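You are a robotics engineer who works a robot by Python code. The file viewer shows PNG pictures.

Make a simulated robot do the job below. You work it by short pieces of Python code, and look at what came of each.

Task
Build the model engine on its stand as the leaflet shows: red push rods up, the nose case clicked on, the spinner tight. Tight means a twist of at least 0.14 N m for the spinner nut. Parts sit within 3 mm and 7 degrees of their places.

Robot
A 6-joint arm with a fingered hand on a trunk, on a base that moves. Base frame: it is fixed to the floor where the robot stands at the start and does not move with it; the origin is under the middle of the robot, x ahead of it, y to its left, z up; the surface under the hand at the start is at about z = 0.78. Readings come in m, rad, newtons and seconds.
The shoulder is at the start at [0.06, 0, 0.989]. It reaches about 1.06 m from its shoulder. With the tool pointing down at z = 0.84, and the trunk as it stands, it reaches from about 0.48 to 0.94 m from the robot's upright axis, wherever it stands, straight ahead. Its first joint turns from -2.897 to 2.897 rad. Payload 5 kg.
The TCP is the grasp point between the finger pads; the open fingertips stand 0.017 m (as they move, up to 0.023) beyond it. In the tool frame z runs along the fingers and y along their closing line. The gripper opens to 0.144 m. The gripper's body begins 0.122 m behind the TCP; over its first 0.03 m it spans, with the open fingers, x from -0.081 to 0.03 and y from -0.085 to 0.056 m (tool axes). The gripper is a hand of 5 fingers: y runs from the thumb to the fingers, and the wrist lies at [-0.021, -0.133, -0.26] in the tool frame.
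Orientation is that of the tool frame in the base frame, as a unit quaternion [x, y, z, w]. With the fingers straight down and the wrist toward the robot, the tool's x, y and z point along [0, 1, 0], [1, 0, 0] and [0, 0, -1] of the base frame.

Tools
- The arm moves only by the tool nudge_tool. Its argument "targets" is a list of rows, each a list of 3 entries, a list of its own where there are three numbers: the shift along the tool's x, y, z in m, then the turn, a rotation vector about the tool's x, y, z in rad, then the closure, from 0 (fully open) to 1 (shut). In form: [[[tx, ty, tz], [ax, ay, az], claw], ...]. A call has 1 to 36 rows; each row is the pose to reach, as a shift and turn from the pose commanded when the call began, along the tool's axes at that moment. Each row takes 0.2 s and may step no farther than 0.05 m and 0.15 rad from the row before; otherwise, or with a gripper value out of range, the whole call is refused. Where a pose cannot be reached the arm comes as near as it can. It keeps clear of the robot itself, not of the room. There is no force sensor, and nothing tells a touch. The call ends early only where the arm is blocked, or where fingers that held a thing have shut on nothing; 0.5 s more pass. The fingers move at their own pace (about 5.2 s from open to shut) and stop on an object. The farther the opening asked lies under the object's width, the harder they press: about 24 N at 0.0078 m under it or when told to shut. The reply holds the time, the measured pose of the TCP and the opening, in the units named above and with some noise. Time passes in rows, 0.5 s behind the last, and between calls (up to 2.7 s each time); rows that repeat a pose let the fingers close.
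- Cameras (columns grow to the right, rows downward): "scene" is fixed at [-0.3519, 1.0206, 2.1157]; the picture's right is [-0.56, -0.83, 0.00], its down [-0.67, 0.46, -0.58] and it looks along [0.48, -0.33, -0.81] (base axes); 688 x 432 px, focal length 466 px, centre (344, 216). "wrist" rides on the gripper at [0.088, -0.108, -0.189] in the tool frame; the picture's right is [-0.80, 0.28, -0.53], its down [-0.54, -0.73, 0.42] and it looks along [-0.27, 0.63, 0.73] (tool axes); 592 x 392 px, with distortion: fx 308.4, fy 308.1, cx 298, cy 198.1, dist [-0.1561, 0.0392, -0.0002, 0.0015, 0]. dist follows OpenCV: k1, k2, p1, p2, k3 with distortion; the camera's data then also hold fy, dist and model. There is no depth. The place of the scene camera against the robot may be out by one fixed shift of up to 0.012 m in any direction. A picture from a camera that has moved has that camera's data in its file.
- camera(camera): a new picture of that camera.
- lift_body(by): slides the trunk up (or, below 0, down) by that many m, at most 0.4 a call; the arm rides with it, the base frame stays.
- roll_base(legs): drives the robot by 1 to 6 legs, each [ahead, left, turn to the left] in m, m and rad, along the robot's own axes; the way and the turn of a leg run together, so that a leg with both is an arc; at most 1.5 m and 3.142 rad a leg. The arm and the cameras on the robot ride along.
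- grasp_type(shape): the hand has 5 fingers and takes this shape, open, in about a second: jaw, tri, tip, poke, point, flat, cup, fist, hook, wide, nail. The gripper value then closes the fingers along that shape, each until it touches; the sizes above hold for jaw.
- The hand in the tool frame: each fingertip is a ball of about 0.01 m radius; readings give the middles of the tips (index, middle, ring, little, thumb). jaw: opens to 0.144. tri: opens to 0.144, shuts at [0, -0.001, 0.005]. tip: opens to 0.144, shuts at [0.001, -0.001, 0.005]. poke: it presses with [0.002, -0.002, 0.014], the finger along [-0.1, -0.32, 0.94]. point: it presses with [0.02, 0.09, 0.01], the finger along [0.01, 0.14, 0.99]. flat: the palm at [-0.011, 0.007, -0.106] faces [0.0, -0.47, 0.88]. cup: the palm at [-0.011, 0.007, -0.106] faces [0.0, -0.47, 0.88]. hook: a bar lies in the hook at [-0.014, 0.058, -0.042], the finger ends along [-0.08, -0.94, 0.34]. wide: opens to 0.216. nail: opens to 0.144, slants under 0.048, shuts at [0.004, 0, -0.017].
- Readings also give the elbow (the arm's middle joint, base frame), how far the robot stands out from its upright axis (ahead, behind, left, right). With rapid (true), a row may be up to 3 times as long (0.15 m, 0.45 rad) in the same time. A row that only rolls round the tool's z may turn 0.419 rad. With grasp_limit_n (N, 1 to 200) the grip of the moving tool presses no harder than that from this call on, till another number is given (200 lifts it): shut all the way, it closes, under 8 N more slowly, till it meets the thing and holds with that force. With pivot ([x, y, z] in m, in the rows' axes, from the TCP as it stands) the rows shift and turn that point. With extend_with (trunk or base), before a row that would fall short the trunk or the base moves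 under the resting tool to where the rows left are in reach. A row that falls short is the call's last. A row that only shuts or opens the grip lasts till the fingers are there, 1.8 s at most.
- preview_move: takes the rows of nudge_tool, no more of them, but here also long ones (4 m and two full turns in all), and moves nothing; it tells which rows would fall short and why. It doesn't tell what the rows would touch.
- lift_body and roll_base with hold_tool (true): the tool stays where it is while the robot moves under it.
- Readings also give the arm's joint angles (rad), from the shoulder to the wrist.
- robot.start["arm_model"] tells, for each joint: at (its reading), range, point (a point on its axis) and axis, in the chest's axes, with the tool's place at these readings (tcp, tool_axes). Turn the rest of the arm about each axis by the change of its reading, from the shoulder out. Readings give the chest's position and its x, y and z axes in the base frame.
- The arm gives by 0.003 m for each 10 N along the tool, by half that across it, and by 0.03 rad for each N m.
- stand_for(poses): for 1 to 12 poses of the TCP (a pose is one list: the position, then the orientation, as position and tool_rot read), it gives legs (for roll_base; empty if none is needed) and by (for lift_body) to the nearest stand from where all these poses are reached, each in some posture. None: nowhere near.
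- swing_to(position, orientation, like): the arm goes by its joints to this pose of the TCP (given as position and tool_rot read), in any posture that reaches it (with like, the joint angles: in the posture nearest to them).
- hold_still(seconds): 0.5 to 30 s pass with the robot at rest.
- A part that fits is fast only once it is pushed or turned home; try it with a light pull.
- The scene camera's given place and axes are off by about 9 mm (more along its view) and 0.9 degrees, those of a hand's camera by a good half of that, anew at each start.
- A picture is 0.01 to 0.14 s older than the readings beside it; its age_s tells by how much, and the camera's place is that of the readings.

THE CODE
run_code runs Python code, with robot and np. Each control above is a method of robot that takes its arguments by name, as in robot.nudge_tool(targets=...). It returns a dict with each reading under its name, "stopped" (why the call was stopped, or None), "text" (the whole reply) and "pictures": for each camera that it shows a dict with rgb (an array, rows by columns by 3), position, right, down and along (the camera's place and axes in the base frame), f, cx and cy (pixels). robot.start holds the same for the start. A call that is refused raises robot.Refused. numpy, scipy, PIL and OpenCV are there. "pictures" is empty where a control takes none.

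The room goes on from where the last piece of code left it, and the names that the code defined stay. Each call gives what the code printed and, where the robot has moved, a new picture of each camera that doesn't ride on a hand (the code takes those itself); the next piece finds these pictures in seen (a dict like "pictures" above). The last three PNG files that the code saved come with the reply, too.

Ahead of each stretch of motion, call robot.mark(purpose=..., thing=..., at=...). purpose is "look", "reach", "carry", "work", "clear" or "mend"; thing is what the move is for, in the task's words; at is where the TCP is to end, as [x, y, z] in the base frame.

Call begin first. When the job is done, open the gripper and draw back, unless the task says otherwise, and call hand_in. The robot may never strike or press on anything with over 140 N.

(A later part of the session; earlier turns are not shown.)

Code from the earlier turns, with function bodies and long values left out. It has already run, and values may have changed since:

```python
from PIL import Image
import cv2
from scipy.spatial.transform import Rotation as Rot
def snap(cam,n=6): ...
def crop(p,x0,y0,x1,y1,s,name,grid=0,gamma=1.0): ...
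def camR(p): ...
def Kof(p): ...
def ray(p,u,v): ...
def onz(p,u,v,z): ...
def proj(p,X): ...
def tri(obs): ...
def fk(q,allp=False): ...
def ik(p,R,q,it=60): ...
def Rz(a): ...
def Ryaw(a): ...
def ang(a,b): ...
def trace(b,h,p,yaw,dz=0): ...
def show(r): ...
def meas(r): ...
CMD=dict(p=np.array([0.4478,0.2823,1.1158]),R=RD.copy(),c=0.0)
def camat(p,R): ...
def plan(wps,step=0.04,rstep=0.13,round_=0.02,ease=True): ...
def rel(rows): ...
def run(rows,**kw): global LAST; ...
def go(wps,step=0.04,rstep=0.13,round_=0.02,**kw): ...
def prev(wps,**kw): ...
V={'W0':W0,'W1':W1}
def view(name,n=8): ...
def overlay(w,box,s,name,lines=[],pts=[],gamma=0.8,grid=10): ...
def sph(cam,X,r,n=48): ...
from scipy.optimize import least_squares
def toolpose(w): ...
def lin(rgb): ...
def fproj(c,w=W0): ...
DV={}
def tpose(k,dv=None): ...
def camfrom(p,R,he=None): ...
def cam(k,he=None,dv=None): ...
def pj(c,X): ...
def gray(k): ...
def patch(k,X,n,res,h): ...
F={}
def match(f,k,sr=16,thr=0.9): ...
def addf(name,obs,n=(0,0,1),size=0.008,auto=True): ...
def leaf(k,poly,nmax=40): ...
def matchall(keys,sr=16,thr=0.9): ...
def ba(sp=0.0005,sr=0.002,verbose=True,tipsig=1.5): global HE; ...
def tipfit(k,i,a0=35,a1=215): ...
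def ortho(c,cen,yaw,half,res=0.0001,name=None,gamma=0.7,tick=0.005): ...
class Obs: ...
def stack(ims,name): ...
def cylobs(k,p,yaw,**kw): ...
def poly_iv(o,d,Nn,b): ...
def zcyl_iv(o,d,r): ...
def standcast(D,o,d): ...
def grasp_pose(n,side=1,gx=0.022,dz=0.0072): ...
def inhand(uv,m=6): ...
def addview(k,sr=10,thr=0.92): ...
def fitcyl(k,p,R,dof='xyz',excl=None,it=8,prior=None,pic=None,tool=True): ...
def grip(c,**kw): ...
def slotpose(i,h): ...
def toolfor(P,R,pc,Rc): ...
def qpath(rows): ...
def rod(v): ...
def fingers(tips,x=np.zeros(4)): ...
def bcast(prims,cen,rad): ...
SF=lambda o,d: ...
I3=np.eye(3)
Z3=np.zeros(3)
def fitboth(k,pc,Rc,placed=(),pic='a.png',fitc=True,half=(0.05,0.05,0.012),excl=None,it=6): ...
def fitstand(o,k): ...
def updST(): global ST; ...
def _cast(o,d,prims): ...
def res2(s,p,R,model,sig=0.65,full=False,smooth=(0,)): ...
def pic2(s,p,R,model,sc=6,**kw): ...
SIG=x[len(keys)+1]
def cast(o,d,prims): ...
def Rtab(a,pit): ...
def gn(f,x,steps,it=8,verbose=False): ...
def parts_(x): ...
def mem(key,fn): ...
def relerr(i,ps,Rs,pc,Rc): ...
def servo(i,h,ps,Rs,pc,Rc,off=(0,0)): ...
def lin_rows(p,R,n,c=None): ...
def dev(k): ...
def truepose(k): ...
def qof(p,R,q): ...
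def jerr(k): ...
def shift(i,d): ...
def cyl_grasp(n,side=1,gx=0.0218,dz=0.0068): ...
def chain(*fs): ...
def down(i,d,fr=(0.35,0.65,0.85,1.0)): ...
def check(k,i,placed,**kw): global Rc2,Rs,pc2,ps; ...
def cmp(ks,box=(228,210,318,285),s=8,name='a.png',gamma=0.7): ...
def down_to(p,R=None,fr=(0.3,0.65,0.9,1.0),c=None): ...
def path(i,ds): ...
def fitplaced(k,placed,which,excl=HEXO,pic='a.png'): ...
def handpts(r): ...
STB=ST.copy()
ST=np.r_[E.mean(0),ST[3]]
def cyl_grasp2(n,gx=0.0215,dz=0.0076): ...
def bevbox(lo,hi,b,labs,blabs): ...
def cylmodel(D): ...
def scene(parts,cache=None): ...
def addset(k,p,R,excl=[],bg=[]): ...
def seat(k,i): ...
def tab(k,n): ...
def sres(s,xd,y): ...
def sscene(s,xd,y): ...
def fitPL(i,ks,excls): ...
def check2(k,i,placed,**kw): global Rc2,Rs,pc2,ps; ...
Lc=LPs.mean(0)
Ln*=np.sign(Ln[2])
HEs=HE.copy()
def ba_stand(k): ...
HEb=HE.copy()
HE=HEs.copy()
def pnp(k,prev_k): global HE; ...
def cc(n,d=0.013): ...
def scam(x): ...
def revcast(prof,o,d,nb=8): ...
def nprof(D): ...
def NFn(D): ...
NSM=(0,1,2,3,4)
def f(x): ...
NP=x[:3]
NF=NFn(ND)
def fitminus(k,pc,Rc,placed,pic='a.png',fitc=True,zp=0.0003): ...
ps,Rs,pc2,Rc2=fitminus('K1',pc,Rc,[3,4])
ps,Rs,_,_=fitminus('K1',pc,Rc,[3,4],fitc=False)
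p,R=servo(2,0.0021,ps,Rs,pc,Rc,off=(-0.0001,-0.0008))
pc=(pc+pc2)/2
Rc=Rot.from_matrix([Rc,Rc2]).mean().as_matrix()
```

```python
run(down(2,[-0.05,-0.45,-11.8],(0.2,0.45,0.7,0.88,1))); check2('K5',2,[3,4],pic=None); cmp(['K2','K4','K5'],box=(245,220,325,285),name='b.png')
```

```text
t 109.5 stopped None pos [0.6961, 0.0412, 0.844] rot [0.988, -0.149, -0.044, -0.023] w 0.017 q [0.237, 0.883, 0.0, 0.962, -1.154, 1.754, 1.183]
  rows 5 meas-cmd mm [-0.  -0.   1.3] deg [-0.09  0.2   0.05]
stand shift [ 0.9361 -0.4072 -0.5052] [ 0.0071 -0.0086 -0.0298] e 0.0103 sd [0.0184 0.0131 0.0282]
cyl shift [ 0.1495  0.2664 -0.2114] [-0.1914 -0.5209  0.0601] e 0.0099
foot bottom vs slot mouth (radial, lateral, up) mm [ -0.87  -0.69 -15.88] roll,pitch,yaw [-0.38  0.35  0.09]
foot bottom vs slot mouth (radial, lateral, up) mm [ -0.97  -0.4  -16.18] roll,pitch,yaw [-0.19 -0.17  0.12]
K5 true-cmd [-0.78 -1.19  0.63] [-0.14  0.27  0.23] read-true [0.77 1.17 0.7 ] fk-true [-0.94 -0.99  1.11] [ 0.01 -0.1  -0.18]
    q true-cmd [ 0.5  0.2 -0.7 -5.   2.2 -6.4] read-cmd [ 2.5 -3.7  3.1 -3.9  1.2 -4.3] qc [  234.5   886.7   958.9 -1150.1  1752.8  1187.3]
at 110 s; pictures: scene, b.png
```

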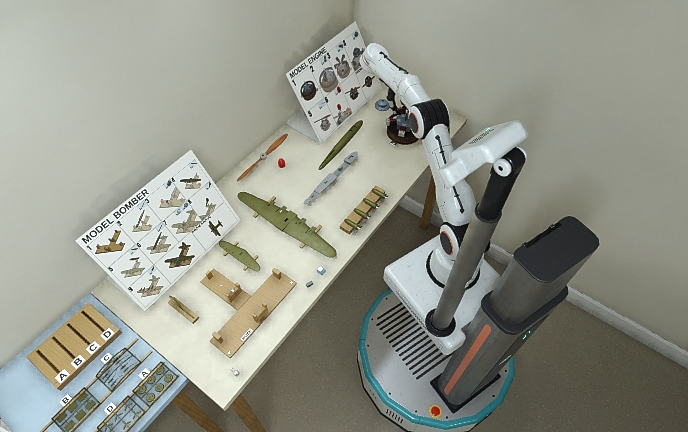

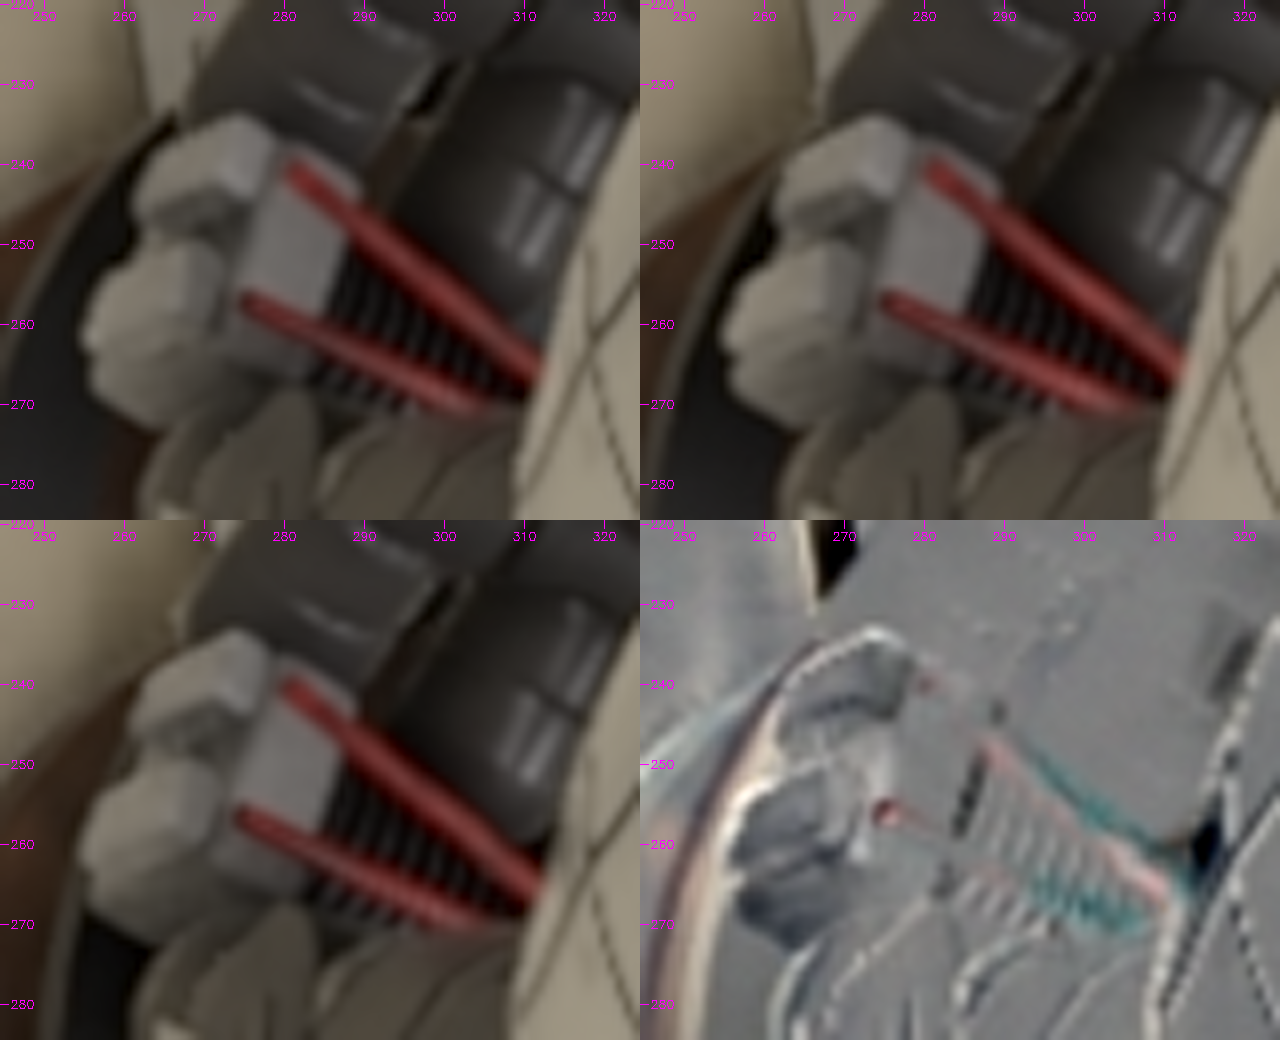

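```python
robot.mark(purpose='clear',thing='fifth cylinder',at=shift(2,[4,0,45]).tolist())
run(chain(lambda:[(CMD['p'],CMD['R'],0.72)],lambda:plan([(shift(2,[4,0,45]),None,0.70)],step=0.028)))
NW=ST[:3]+Rz(ST[3])@NP; pN=NW+[0,0,0.0245]; RN=Ryaw(-25)
robot.mark(purpose='reach',thing='nose case',at=pN.tolist())
wps=[([0.725,0.037,0.915],Ryaw(-95),0.68),(pN+[-0.005,0.001,0.085],RN,0.58),(pN+[0,0.001,0.035],RN,0.58)]
rows=plan(wps,step=0.03,rstep=0.14); q=qpath(rows); print(len(rows),np.round(q[[0,-1]],2),q[:,-1].max()); print('leaflet clearance',min(((pp+RR@[0.15,-0.13,-0.147])-Lc)@Ln for pp,RR,_ in rows))
run(rows); view('N1',16); print(LAST['fingertips'])
crop(V['N1'],0,0,592,392,2,'b.png',50,0.8);
```

```text
t 112.0 stopped None pos [0.7001, 0.0417, 0.8889] rot [0.988, -0.149, -0.044, -0.023] w 0.0417 q [0.236, 0.876, 0.0, 0.866, -1.204, 1.871, 1.072]
  rows 5 meas-cmd mm [0.1 1.6 1.2] deg [-0.09  0.2   0.05]
15 [[ 0.23  0.85  0.    0.9  -1.18  1.81  1.09  0.  ]
 [ 0.37  0.8   0.    1.14 -0.24  0.65 -0.05  0.  ]] 7.65319366169689e-06
leaflet clearance 0.09307737978852527
t 115.3 stopped None pos [0.8131, 0.0389, 0.8386] rot [0.843, 0.539, -0.001, 0.001] w 0.0585 q [0.375, 0.798, 0.0, 1.134, -0.236, 0.656, -0.065]
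  rows 15 meas-cmd mm [-0.  -0.5 -0.5] deg [-0.16  0.04  0.19]
[[0.0114, 0.04, 0.0058], [-0.0114, 0.041, 0.007], [-0.0344, -0.0103, -0.079], [-0.0514, -0.0111, -0.0887], [-0.0003, -0.0418, 0.0038]]
at 115 s; pictures: scene, b.png
```

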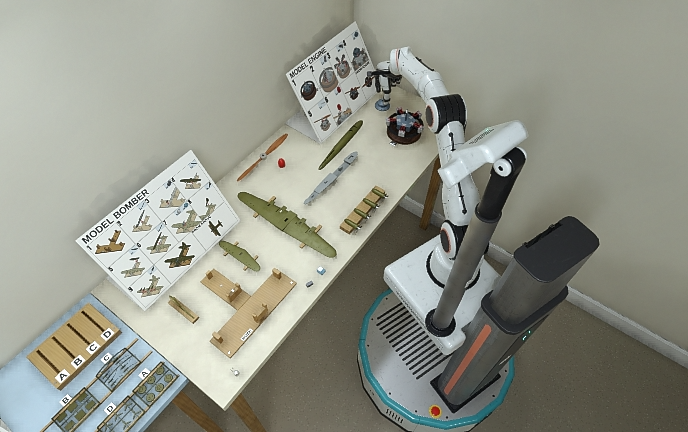

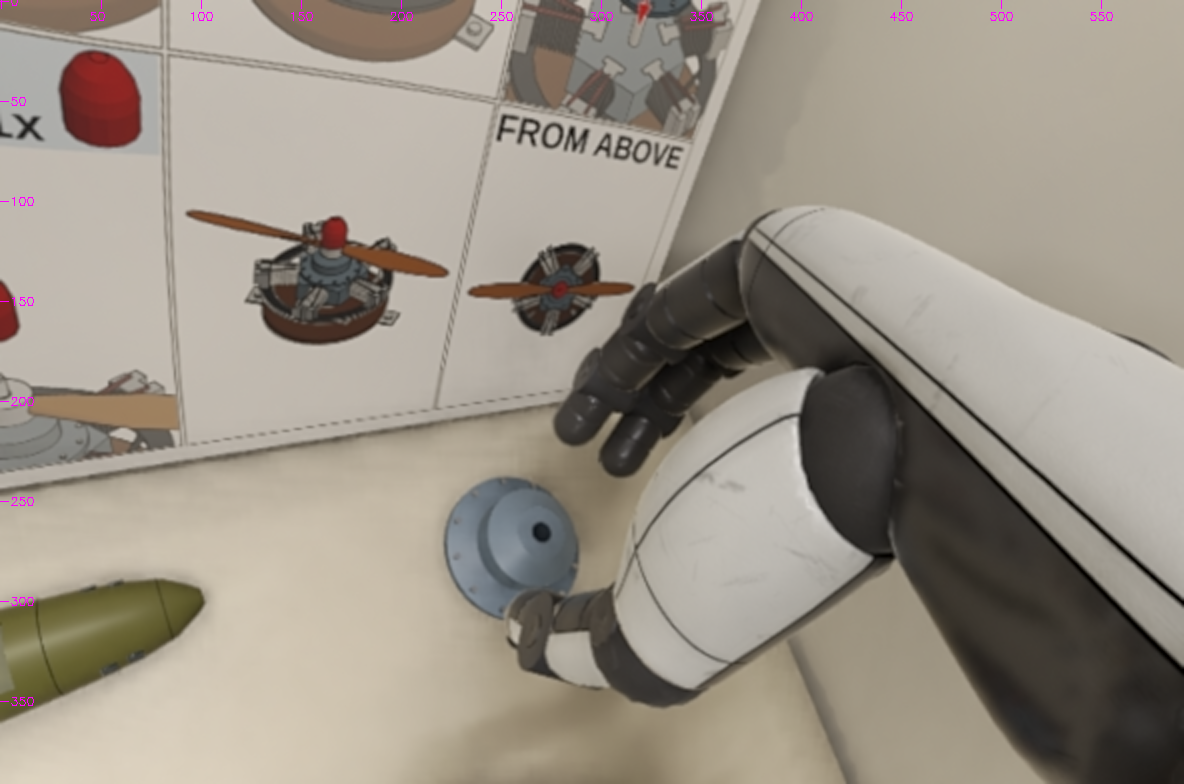

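```python
def reading(k):
    w=V[k]; p_,R_=toolpose(w); w['tp']=((p_+np.array(w['r']['position']))/2,R_); return w['tp']
def fitrev(k,fn,p,R,half,excl,prior,smooth,pic='a.png',bg=[],zc=None,it=7,fing=True,ss=4):
    tc=camfrom(Z3,I3); o=Obs(k,p+R@[0,0,half[2] if zc is None else zc],half,R,ss=ss,excl=excl,bgs=16,camf=lambda:tc); c={}
    FGk=[(0,Z3,I3,bcast(fingers(V[k]['r']['fingertips']),(0,35,-5),55))] if fing else []
    mk=lambda x:scene([(0,p+x[:3],R@rod([x[3],x[4],0]),fn)]+FGk+bg,c)
    x,e,sd=gn(lambda x:np.r_[o.res(Z3,I3,mk(x),SIG,smooth=smooth),0.08*x/np.array(prior)],np.zeros(5),[0.0005]*3+[1.2]*2,it)
    if pic: stack([o.pic(Z3,I3,mk(x),5,sig=SIG,smooth=smooth)],pic)
    P,RR=p+x[:3],R@rod([x[3],x[4],0]); print('in tool mm',P*1000,'axis',RR[:,2],'e',round(e,4),'sd',np.round(sd[:3]*1000,2),np.round(sd[3:],2)); return P,RR
tp,tR=reading('N1'); print(tR.T@(NW-tp))
pc,Rc=fitrev('N1',NF,tR.T@(NW-tp),tR.T,(0.032,0.032,0.012),[[(246,305),(260,292),(303,288),(312,250),(330,220),(400,220),(400,350),(255,345)]],[0.003,0.003,0.0007,0.2,0.2],NSM)
d=pc-[0,0.0005,0.0245]; print(d)
if np.abs(d[:2]).max()<0.005:
    p=CMD['p']+CMD['R']@d
    run(down_to(p,fr=(0.25,0.55,0.85,1))+[(p,CMD['R'],1.0)],grasp_limit_n=15); view('N2',16); print(LAST['fingertips'])
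    crop(V['N2'],215,180,365,330,7,'b.png',10,0.7)
```

```text
[-0.0005  0.0004  0.0587]
in tool mm [ 0.1876  0.9407 58.1733] axis [-0.0026 -0.0018 -1.    ] e 0.0091 sd [0.05 0.08 0.17] [0.07 0.07]
[0.0002 0.0004 0.0337]
t 118.4 stopped None pos [0.8126, 0.0412, 0.8046] rot [0.843, 0.539, -0.001, 0.001] w 0.0314 q [0.372, 0.827, 0.0, 1.166, -0.229, 0.583, -0.03]
  rows 5 meas-cmd mm [-1.   1.8 -0.9] deg [-0.16  0.04  0.19]
[[0.0121, 0.0224, 0.0056], [-0.0122, 0.0244, 0.0062], [-0.0343, -0.0099, -0.0862], [-0.0511, -0.0101, -0.0944], [0.0009, -0.0316, 0.0042]]
at 118 s; pictures: scene, a.png, b.png
```

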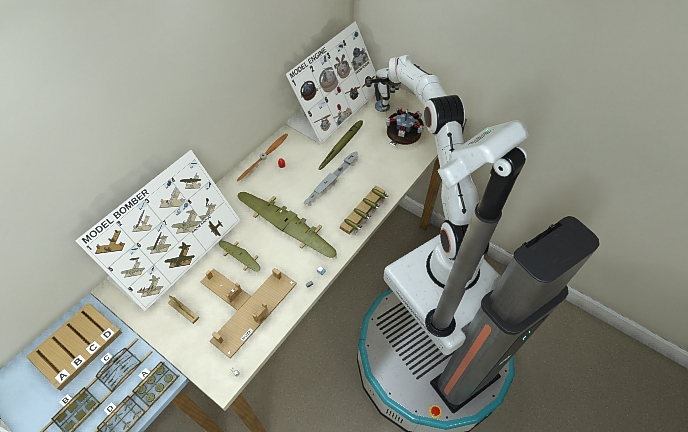

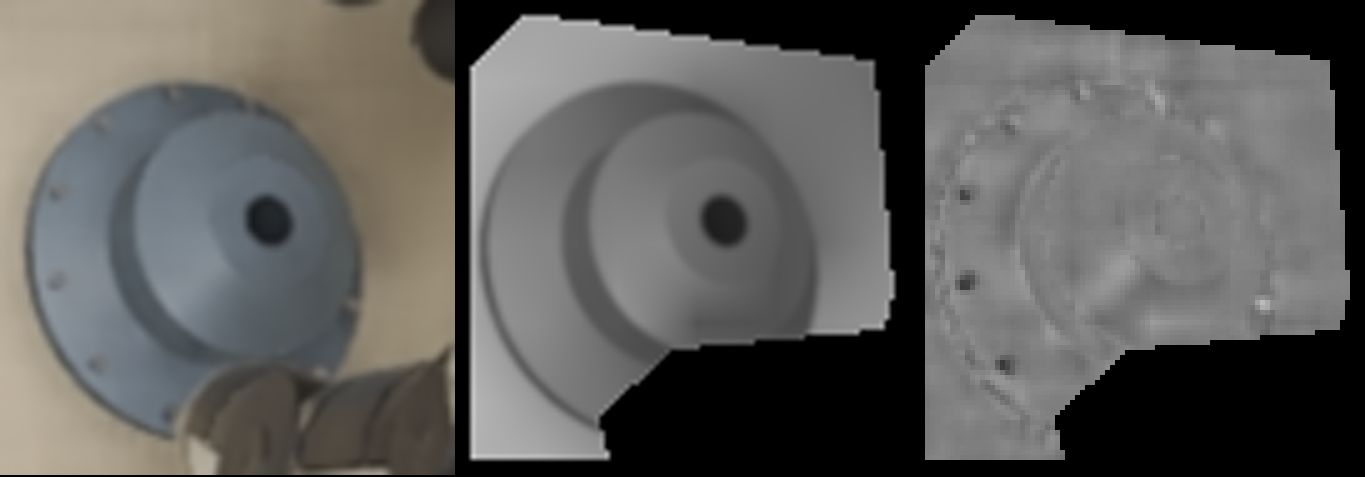

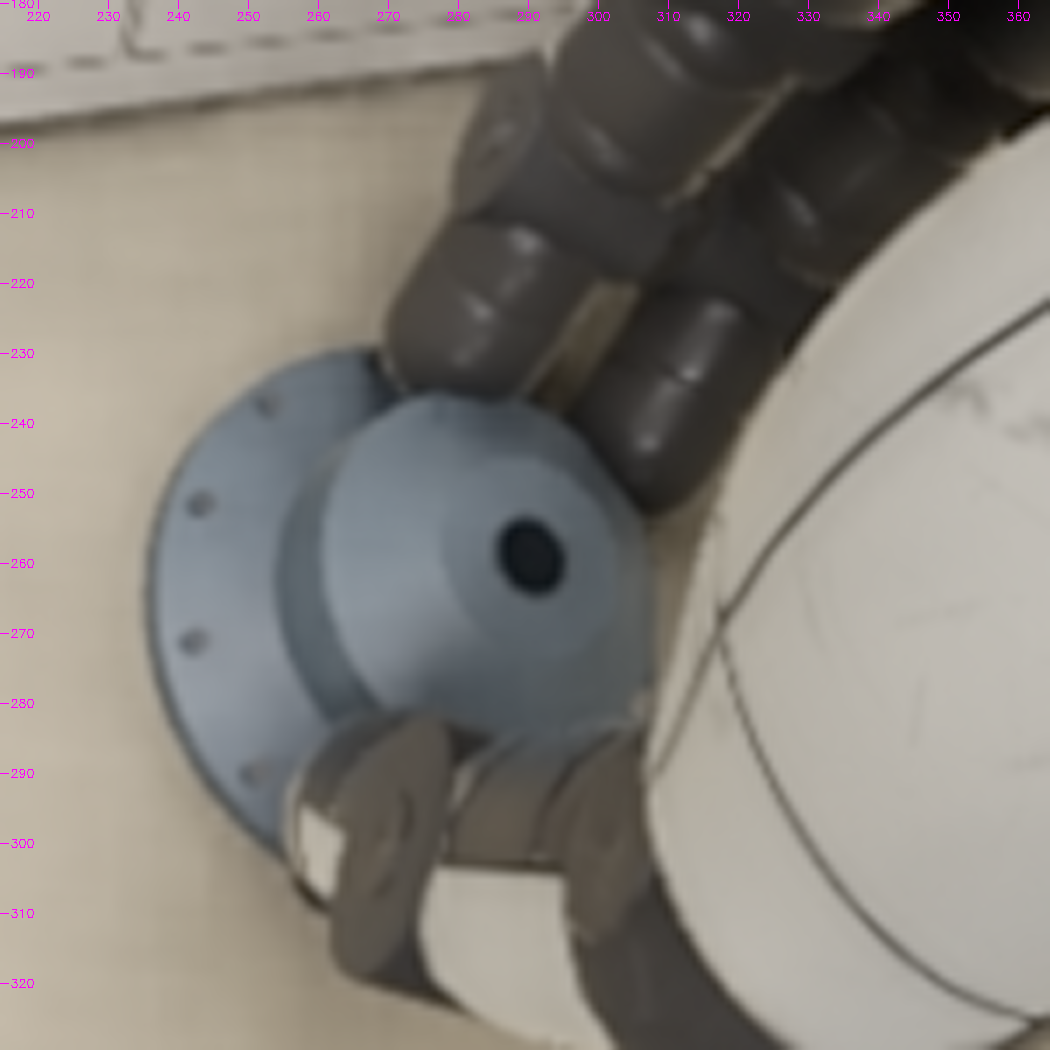

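```python
THN=[(252,296),(260,282),(274,278),(290,281),(304,279),(310,250),(330,220),(400,220),(400,350),(255,345)]
pc,Rc=fitrev('N2',NF,np.array([0,-0.003,0.0245]),Rc,(0.032,0.032,0.012),[THN],[0.003,0.003,0.001,3,3],NSM,pic=None)
robot.mark(purpose='carry',thing='nose case',at=(ST[:3]+[0,0,0.0245]).tolist())
go([(CMD['p']+[-0.003,0,0.04],None,1)],step=0.018); view('N3',16); print(LAST['fingertips'])
pc,Rc=fitrev('N3',NF,pc,Rc,(0.032,0.032,0.012),[THN],[0.003,0.003,0.001,3,3],NSM)
cmp(['N1','N2','N3'],box=(225,200,325,320),s=6,name='b.png')
```

```text
in tool mm [-0.3931 -2.6813 25.0008] axis [-0.0111  0.0003 -0.9999] e 0.0108 sd [0.08 0.15 0.3 ] [0.22 0.21]
t 119.8 stopped None pos [0.81, 0.0393, 0.846] rot [0.843, 0.539, -0.001, 0.001] w 0.0324 q [0.375, 0.78, 0.0, 1.143, -0.237, 0.663, -0.068]
  rows 5 meas-cmd mm [-0.6 -0.1  0.5] deg [-0.16  0.04  0.19]
[[0.0132, 0.0229, 0.0049], [-0.0119, 0.0238, 0.0057], [-0.0362, -0.0054, -0.0933], [-0.0522, -0.0087, -0.0996], [0.0009, -0.0316, 0.0042]]
in tool mm [ 0.2445 -2.6477 25.2232] axis [-0.0409  0.0071 -0.9991] e 0.0124 sd [0.11 0.22 0.33] [0.25 0.23]
at 120 s; pictures: scene, a.png, b.png
```

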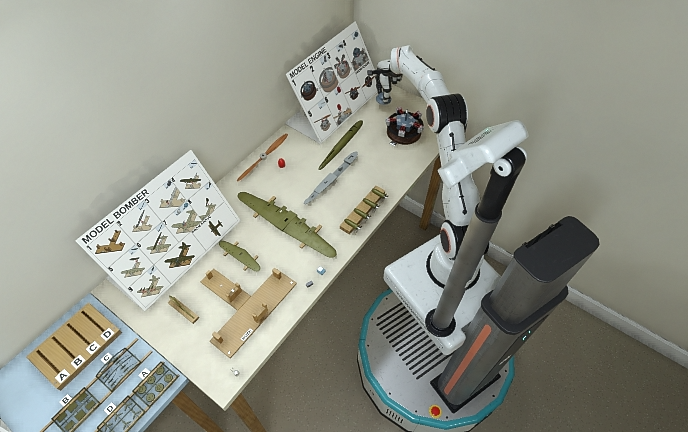

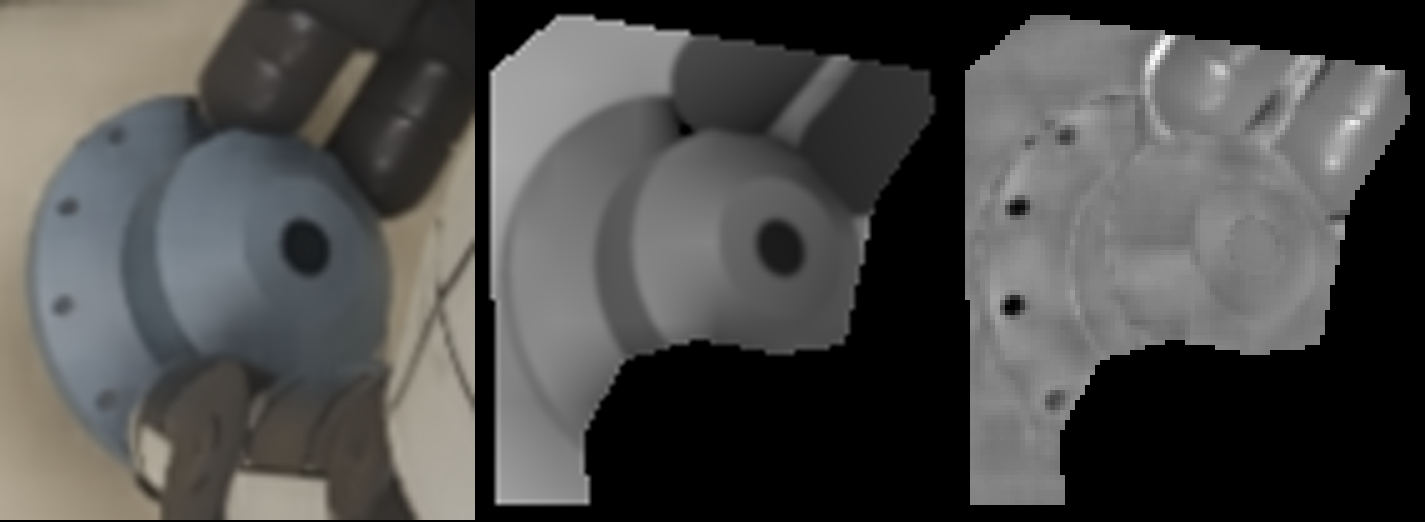

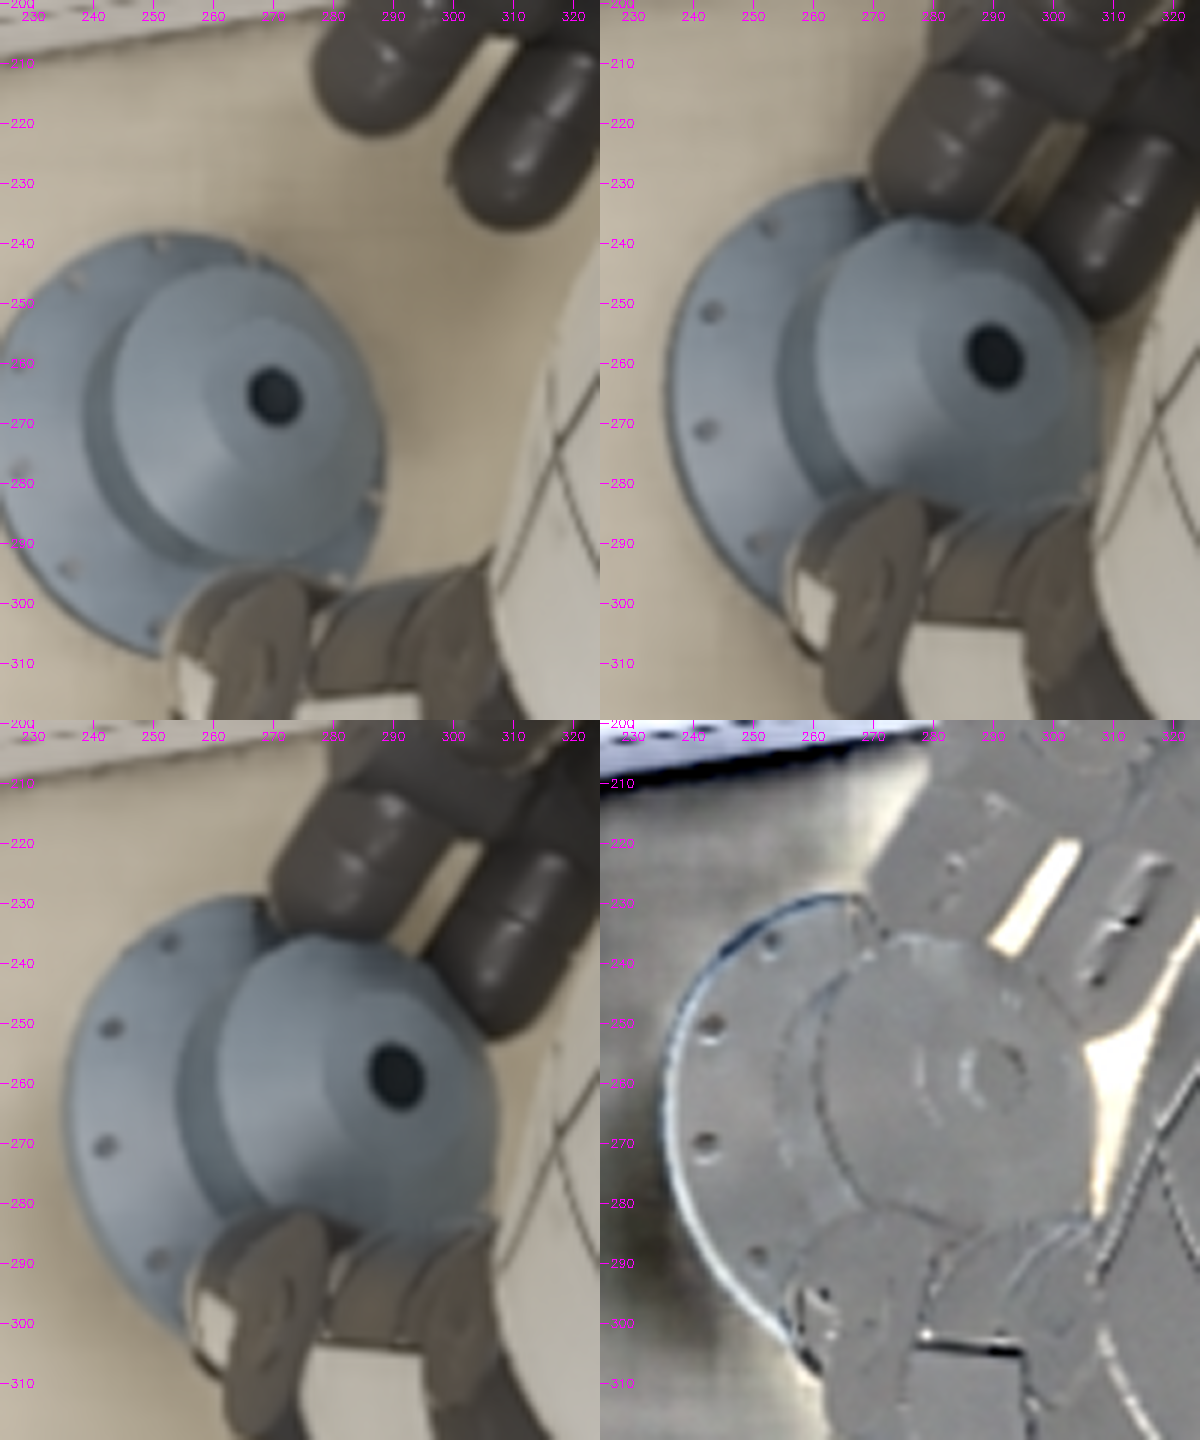

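```python
tp,tR=reading('N2')
pc,Rc=fitrev('N2',NF,np.array([-0.0005,-0.0027,0.025]),tR.T,(0.032,0.032,0.012),[THN],[0.003,0.003,0.0006,0.25,0.25],NSM,pic=None)
def scam_(k):
    ps_,Rs_=V[k]['stand']; tc=camfrom(Z3,I3); c=dict(tc); M=Rs_.T@tc['M']; c.update(position=Rs_.T@(tc['position']-ps_),M=M,right=M[:,0],down=M[:,1],along=M[:,2],rgb=V[k]['rgb']); return c
th=np.linspace(0,2*np.pi,40); circ=lambda r,z:np.c_[r*np.cos(th),r*np.sin(th),0*th+z]/1000
ims=[]
for k in('C6','E4','G6','B1'):
    if 'stand' not in V[k]: V[k]['stand']=(lambda t:(t[1].T@(STB[:3]-t[0]),t[1].T@Rz(ST[3])))(tpose(k))
    c=scam_(k); u=pj(c,[0,0,0.05]).astype(int); ims.append(overlay(V[k],(u[0]-20,u[1]-18,u[0]+16,u[1]+18),10,None,[(pj(c,circ(3.9,56.3)),(0,255,0)),(pj(c,circ(3.9,42)),(0,255,255))]))
Image.fromarray(np.hstack(ims)).save('a.png')
def upright(Rc,Rt):
    a=Rt@Rc[:,2]; v=np.cross(a,[0,0,1]); return cv2.Rodrigues(v/max(np.linalg.norm(v),1e-9)*np.arccos(np.clip(a[2],-1,1)))[0]@Rt
R=upright(Rc,CMD['R']); p=ST[:3]+[0,0,0.0563+0.006]-R@pc-[0,-0.0005,0]; print(p)
go([(CMD['p']+[-0.01,0,0.06],None,1),(p+[0.06,-0.005,0.02],R,1),(p+[0,0,0.018],R,1),(p,R,1)],step=0.025); view('N4',16); print(LAST['fingertips'])
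crop(V['N4'],0,0,592,392,2,'b.png',50,0.8);
```

```text
in tool mm [-0.5294 -2.573  25.1119] axis [-0.005  -0.0014 -1.    ] e 0.0108 sd [0.06 0.11 0.21] [0.11 0.11]
[0.6434 0.0581 0.931 ]
t 122.6 stopped None pos [0.6431, 0.0581, 0.931] rot [0.843, 0.538, -0.004, -0.001] w 0.0324 q [0.461, 0.251, 0.0, 1.735, -0.129, 0.593, -0.195]
  rows 12 meas-cmd mm [-0.3  0.  -0. ] deg [0.08 0.25 0.09]
[[0.0132, 0.0229, 0.0049], [-0.0119, 0.0238, 0.0057], [-0.0362, -0.0054, -0.0933], [-0.0522, -0.0087, -0.0996], [0.0009, -0.0316, 0.0042]]
at 123 s; pictures: scene, a.png, b.png
```

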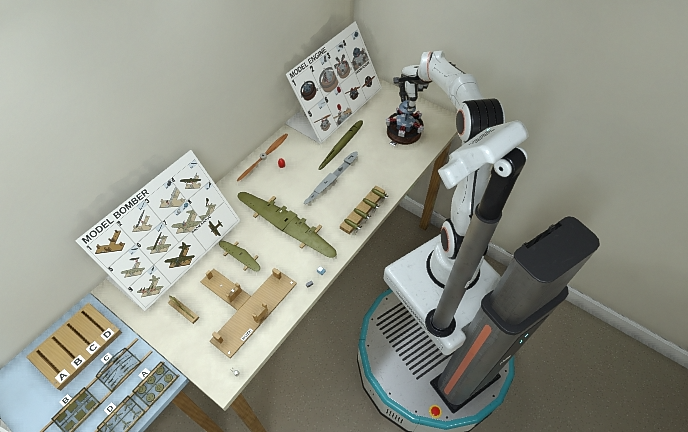

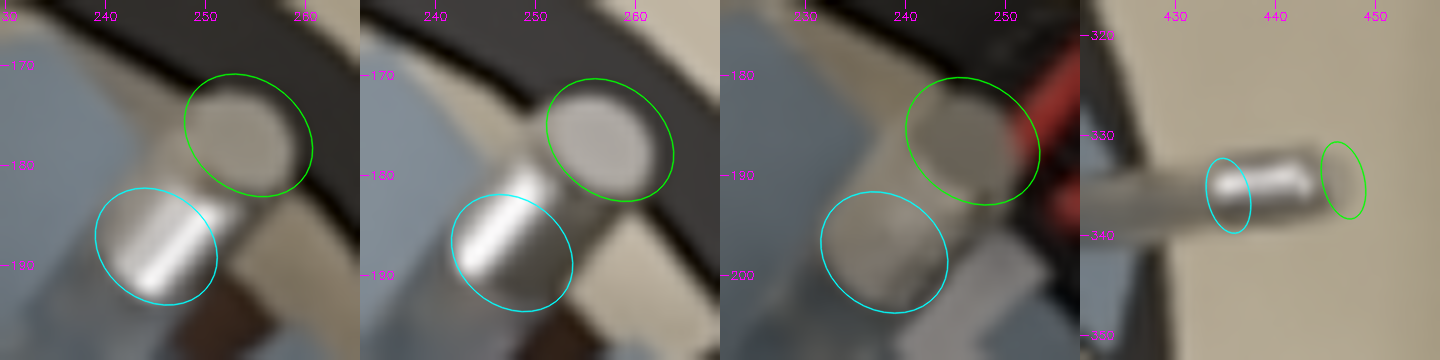

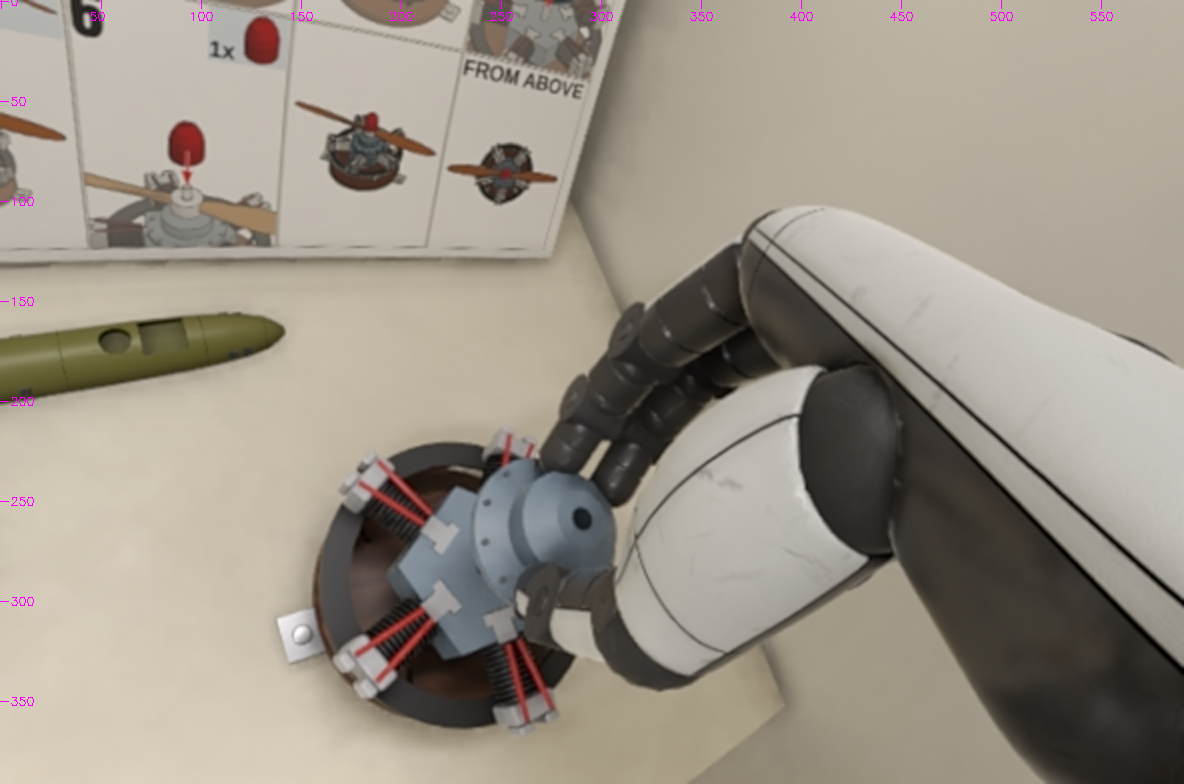

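```python
SHT=0.0556
def pnp(k,_=None):
    global HE
    reading(k); HE=HEb
    for rep in range(2):
        ob=[]
        for n,f in F.items():
            if f['auto'] and n[0]=='L' and len(f['obs'])>=3:
                if inhand(pj(cam(k),f['X']),12): continue
                m=match(f,k,8,0.92)
                if m is not None: ob.append((f['X'],m))
        X=np.array([o[0] for o in ob]);U=np.array([o[1] for o in ob])
        s=least_squares(lambda d:np.r_[(pj(cam(k,HEb,d),X)-U).ravel()/0.08,d[:3]/0.0006,d[3:]/0.0008],DV.get(k,np.zeros(6)),x_scale=1e-3,loss='soft_l1'); DV[k]=s.x
    a,b,_=ba_stand(k); HE=HEs.copy(); print('pnp',len(ob),round(np.median(np.abs(s.fun[:-6]))*0.08,3)); V[k]['stand']=(a,b); return a,b
def axerr(ps,Rs,pc,Rc,h=SHT):
    d=Rs.T@(pc-ps)-[0,0,h]; W=Rz(ST[3]); d=W@d*1000; a=W@Rs.T@Rc[:,2]
    print('bore mouth vs shaft (world x,y, up) mm',np.round(d,2),'lean deg',np.round(np.degrees(a[:2]),2)); return d,a
ps,Rs=pnp('N4'); axerr(ps,Rs,pc,Rc); jerr('N4')
NOSEX=[(232,262),(238,240),(252,228),(268,225),(270,210),(300,160),(480,160),(480,270),(365,328),(338,350),(298,335),(262,325),(252,302),(238,285)]
fitplaced('N4',[0,2,3,4],[],excl=NOSEX); axerr(*V['N4']['stand'],pc,Rc); cmp(['N2','N3','N4'],box=(225,200,325,320),s=5,name='b.png')
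```

```text
pnp 44 0.026
bore mouth vs shaft (world x,y, up) mm [ 0.26 -0.68  5.79] lean deg [0.1  0.09]
N4 true-cmd [ 0.3  -1.14 -0.91] [-0.09  0.1   0.07] read-true [-0.58  1.18  0.9 ] fk-true [-1.46 -2.11  1.2 ] [ 0.13 -0.1  -0.01]
    q true-cmd [ 1.   3.4 -2.6 -0.9  0.2 -2.2] read-cmd [  7.3   1.1  -2.3  10.8   2.  -16.5] qc [ 453.7  249.9 1737.3 -139.8  591.  -178.5]
N4 e 0.01
bore mouth vs shaft (world x,y, up) mm [ 0.38 -0.97  5.7 ] lean deg [ 0.1  -0.06]
at 123 s; pictures: a.png, b.png
```

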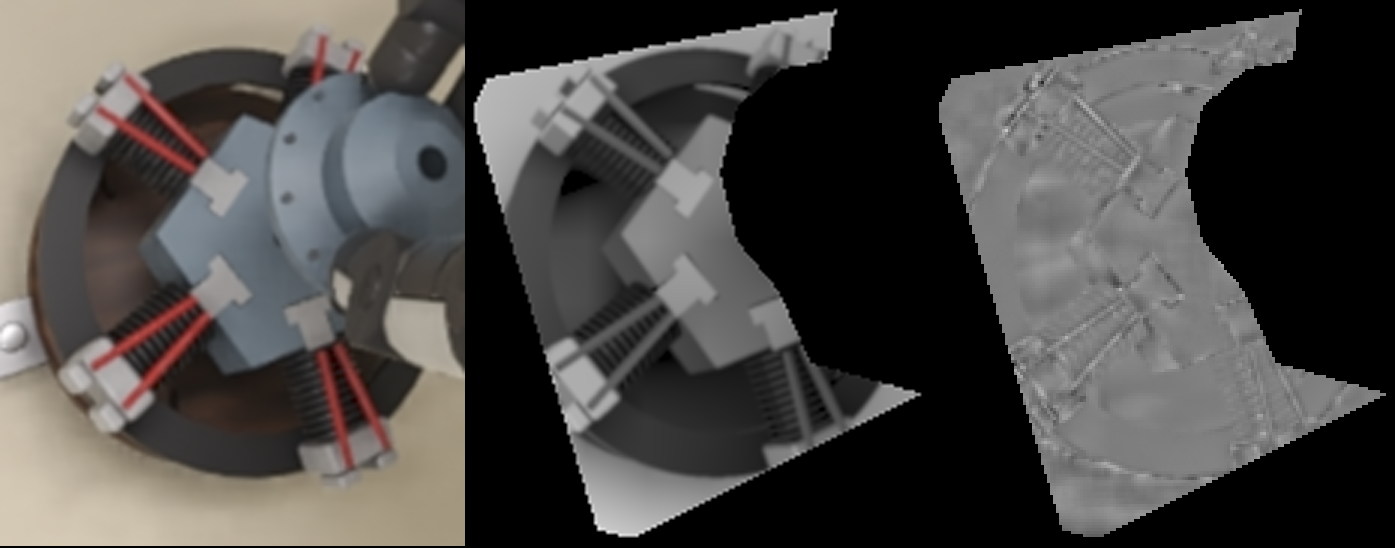

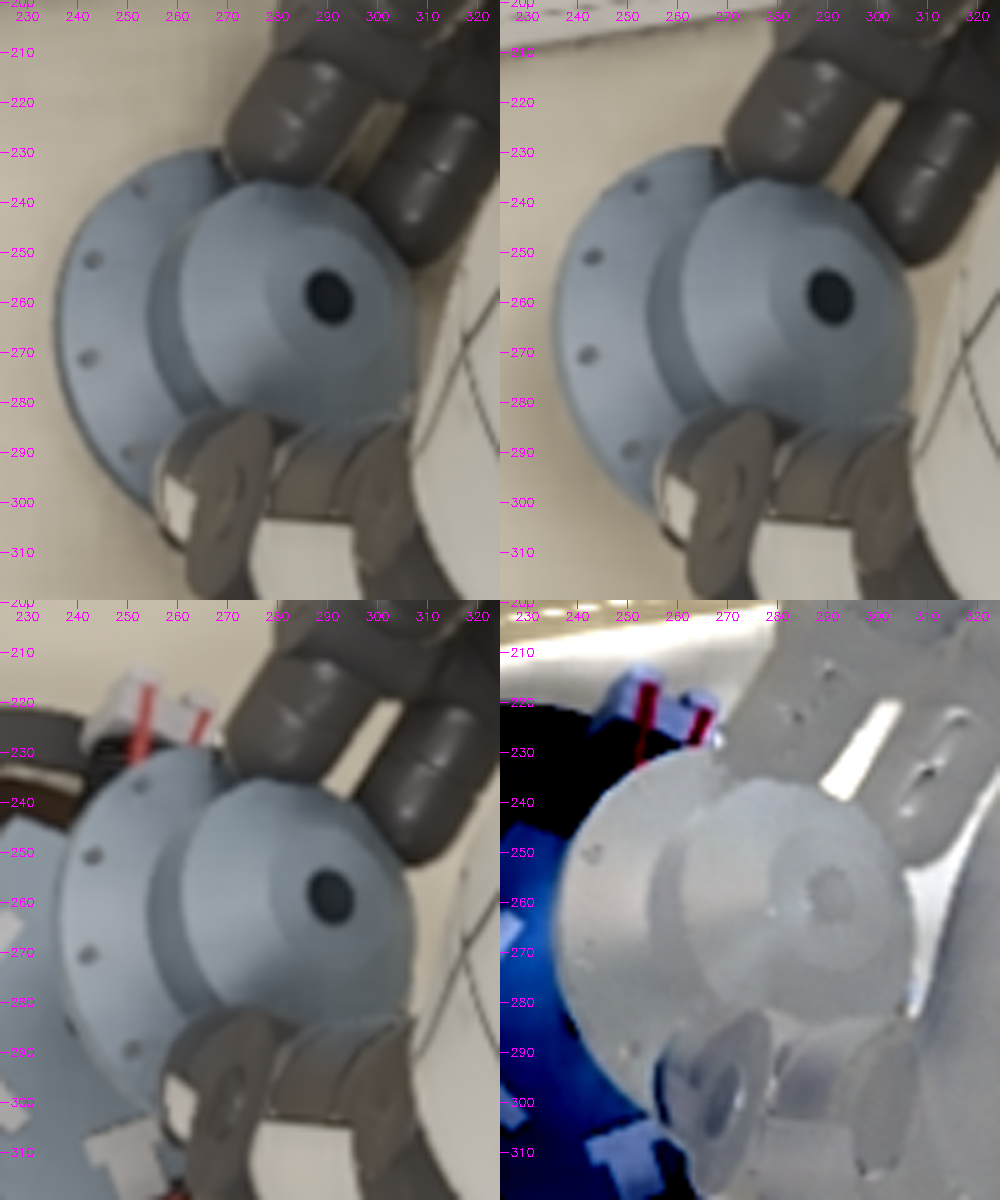

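```python
import inspect
crop(V['N4'],0,0,592,392,2,'a.png',50,0.8)
print(LAST['text'])
```

```text
time_s: 122.6
position: [0.6431, 0.0581, 0.931]
tool_rot: [0.843, 0.538, -0.004, -0.001]
gripper_width: 0.0324
shape: tri
fingertips: [[0.0132, 0.0229, 0.0049], [-0.0119, 0.0238, 0.0057], [-0.0362, -0.0054, -0.0933], [-0.0522, -0.0087, -0.0996], [0.0009, -0.0316, 0.0042]]
joint angles: [0.461, 0.251, 0.0, 1.735, -0.129, 0.593, -0.195]
elbow: [0.1646, 0.2649, 1.3234]
joints allow a turn about the tool's z of: [2.269, 0.0]
trunk travel left (down, up): [-0.398, 0.192]
robot x, y, heading: [-0.0128, 0.3227, 0.001]
stands out: [0.725, 0.319, 0.319, 0.361]
chest position: [-0.0087, 0.3234, 0.9895]
chest axes: [[1.0, 0.0008, -0.0011], [-0.0008, 1.0, 0.0003], [0.0011, -0.0003, 1.0]]
at 123 s; pictures: a.png
```

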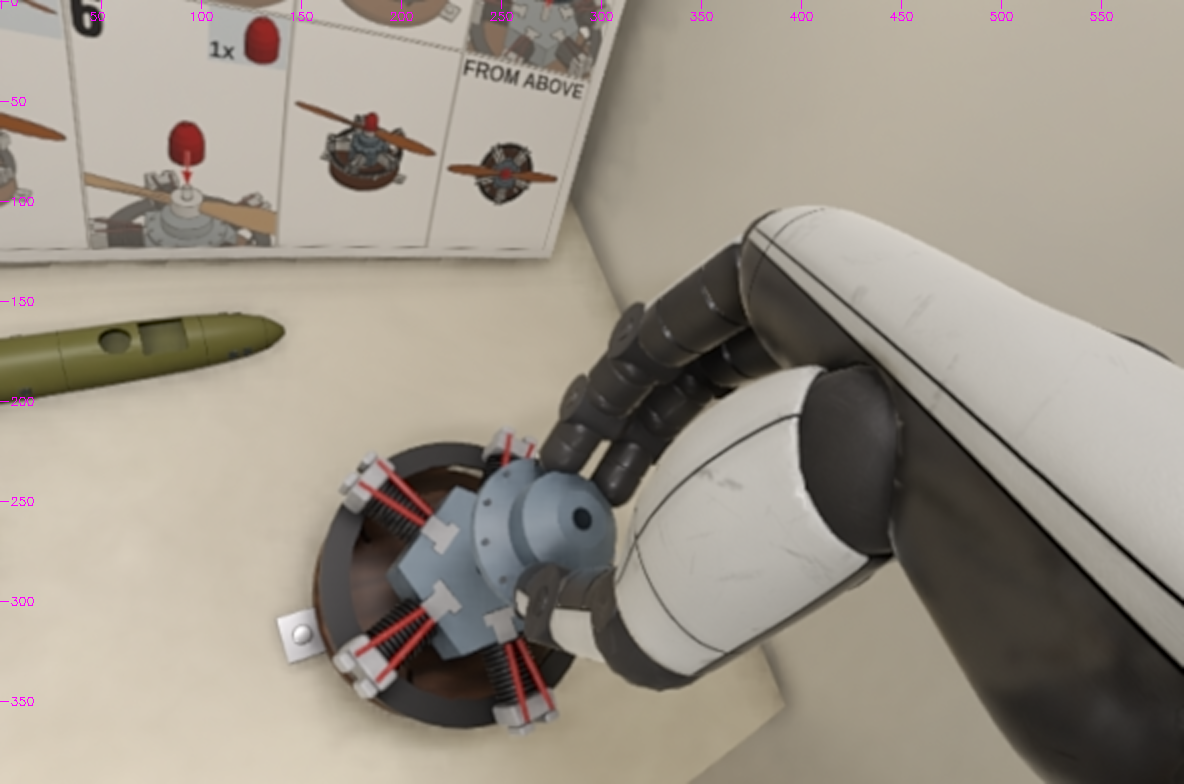

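```python
robot.mark(purpose='carry',thing='nose case',at=[0.6431,0.0588,0.8687])
p=CMD['p']+[-0.0003,0.0006,-0.0085]
run(down_to(p))
view('N5',8)
ps,Rs=pnp('N5'); axerr(ps,Rs,pc,Rc)
cmp(['N4','N5'],box=(225,215,320,305),s=6)
```

```text
t 123.4 stopped None pos [0.6436, 0.0577, 0.9242] rot [0.843, 0.538, -0.004, -0.001] w 0.0324 q [0.457, 0.255, 0.0, 1.747, -0.127, 0.576, -0.185]
  rows 4 meas-cmd mm [ 0.5 -1.   1.7] deg [0.08 0.25 0.09]
pnp 43 0.025
bore mouth vs shaft (world x,y, up) mm [-0.17  0.52 -0.89] lean deg [0.19 0.04]
at 123 s; pictures: scene, a.png
```

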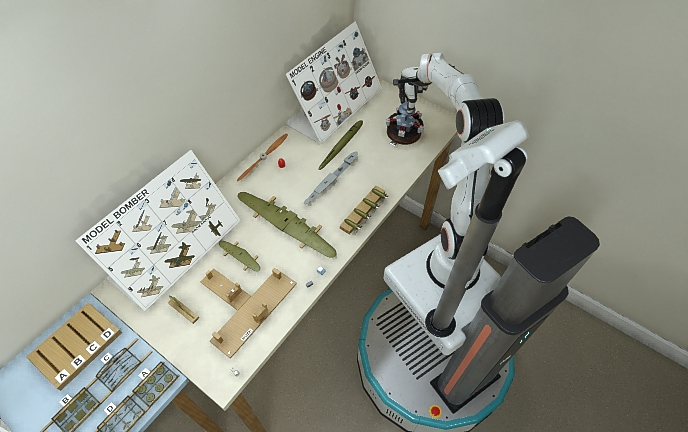

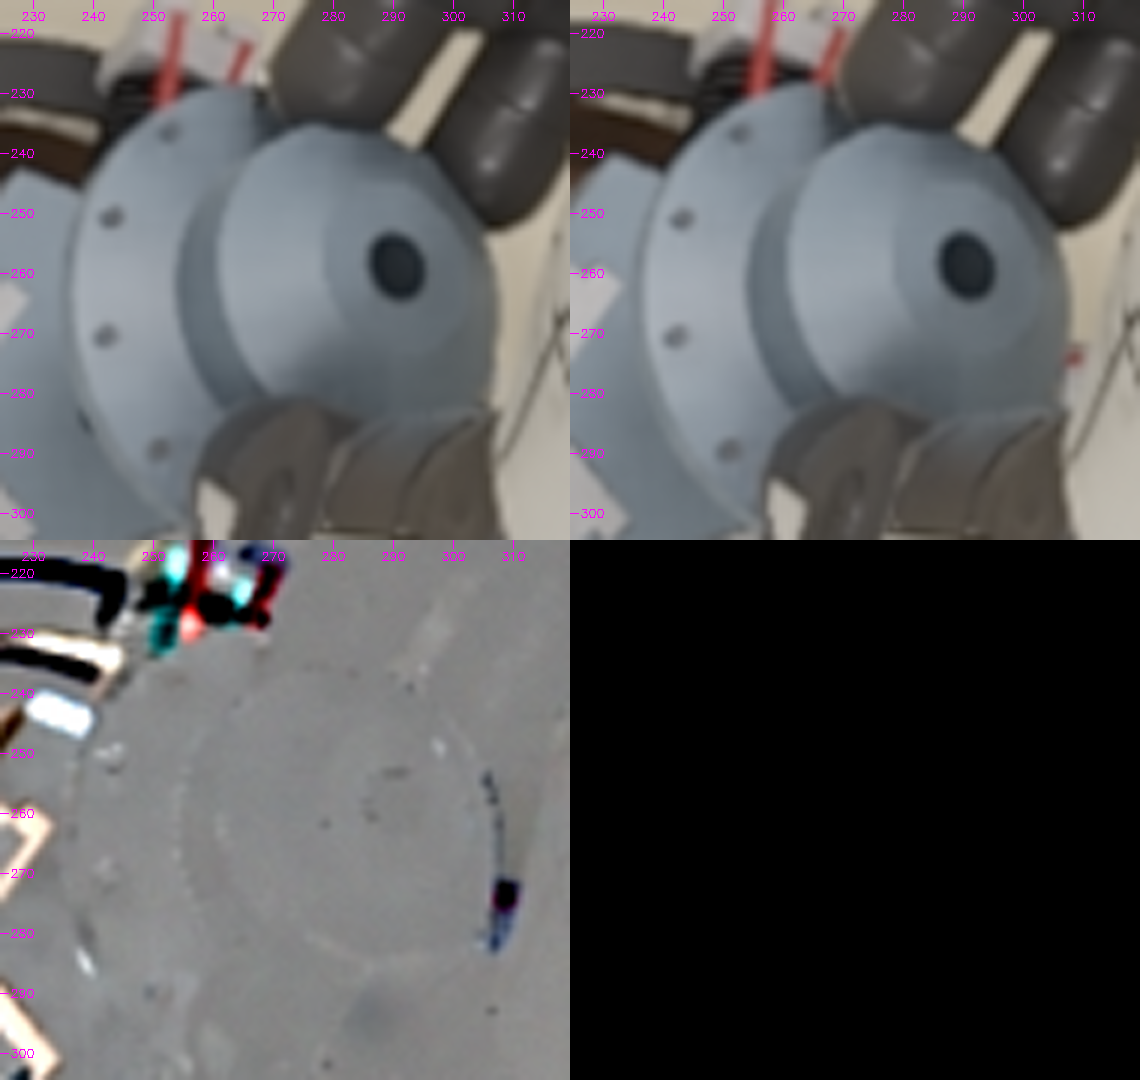

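```python
p=CMD['p']+[0.0001,-0.0004,-0.005]
run(down_to(p))
view('N6',8)
ps,Rs=pnp('N6'); axerr(ps,Rs,pc,Rc)
cmp(['N5','N6'],box=(225,215,320,305),s=6)
```

```text
t 124.5 stopped None pos [0.6431, 0.0591, 0.9172] rot [0.843, 0.538, -0.004, -0.001] w 0.0324 q [0.457, 0.264, 0.0, 1.752, -0.122, 0.56, -0.182]
  rows 4 meas-cmd mm [-0.1  0.8 -0.3] deg [0.08 0.25 0.09]
pnp 43 0.02
bore mouth vs shaft (world x,y, up) mm [ 0.48  0.08 -7.11] lean deg [0.14 0.02]
at 125 s; pictures: scene, a.png
```

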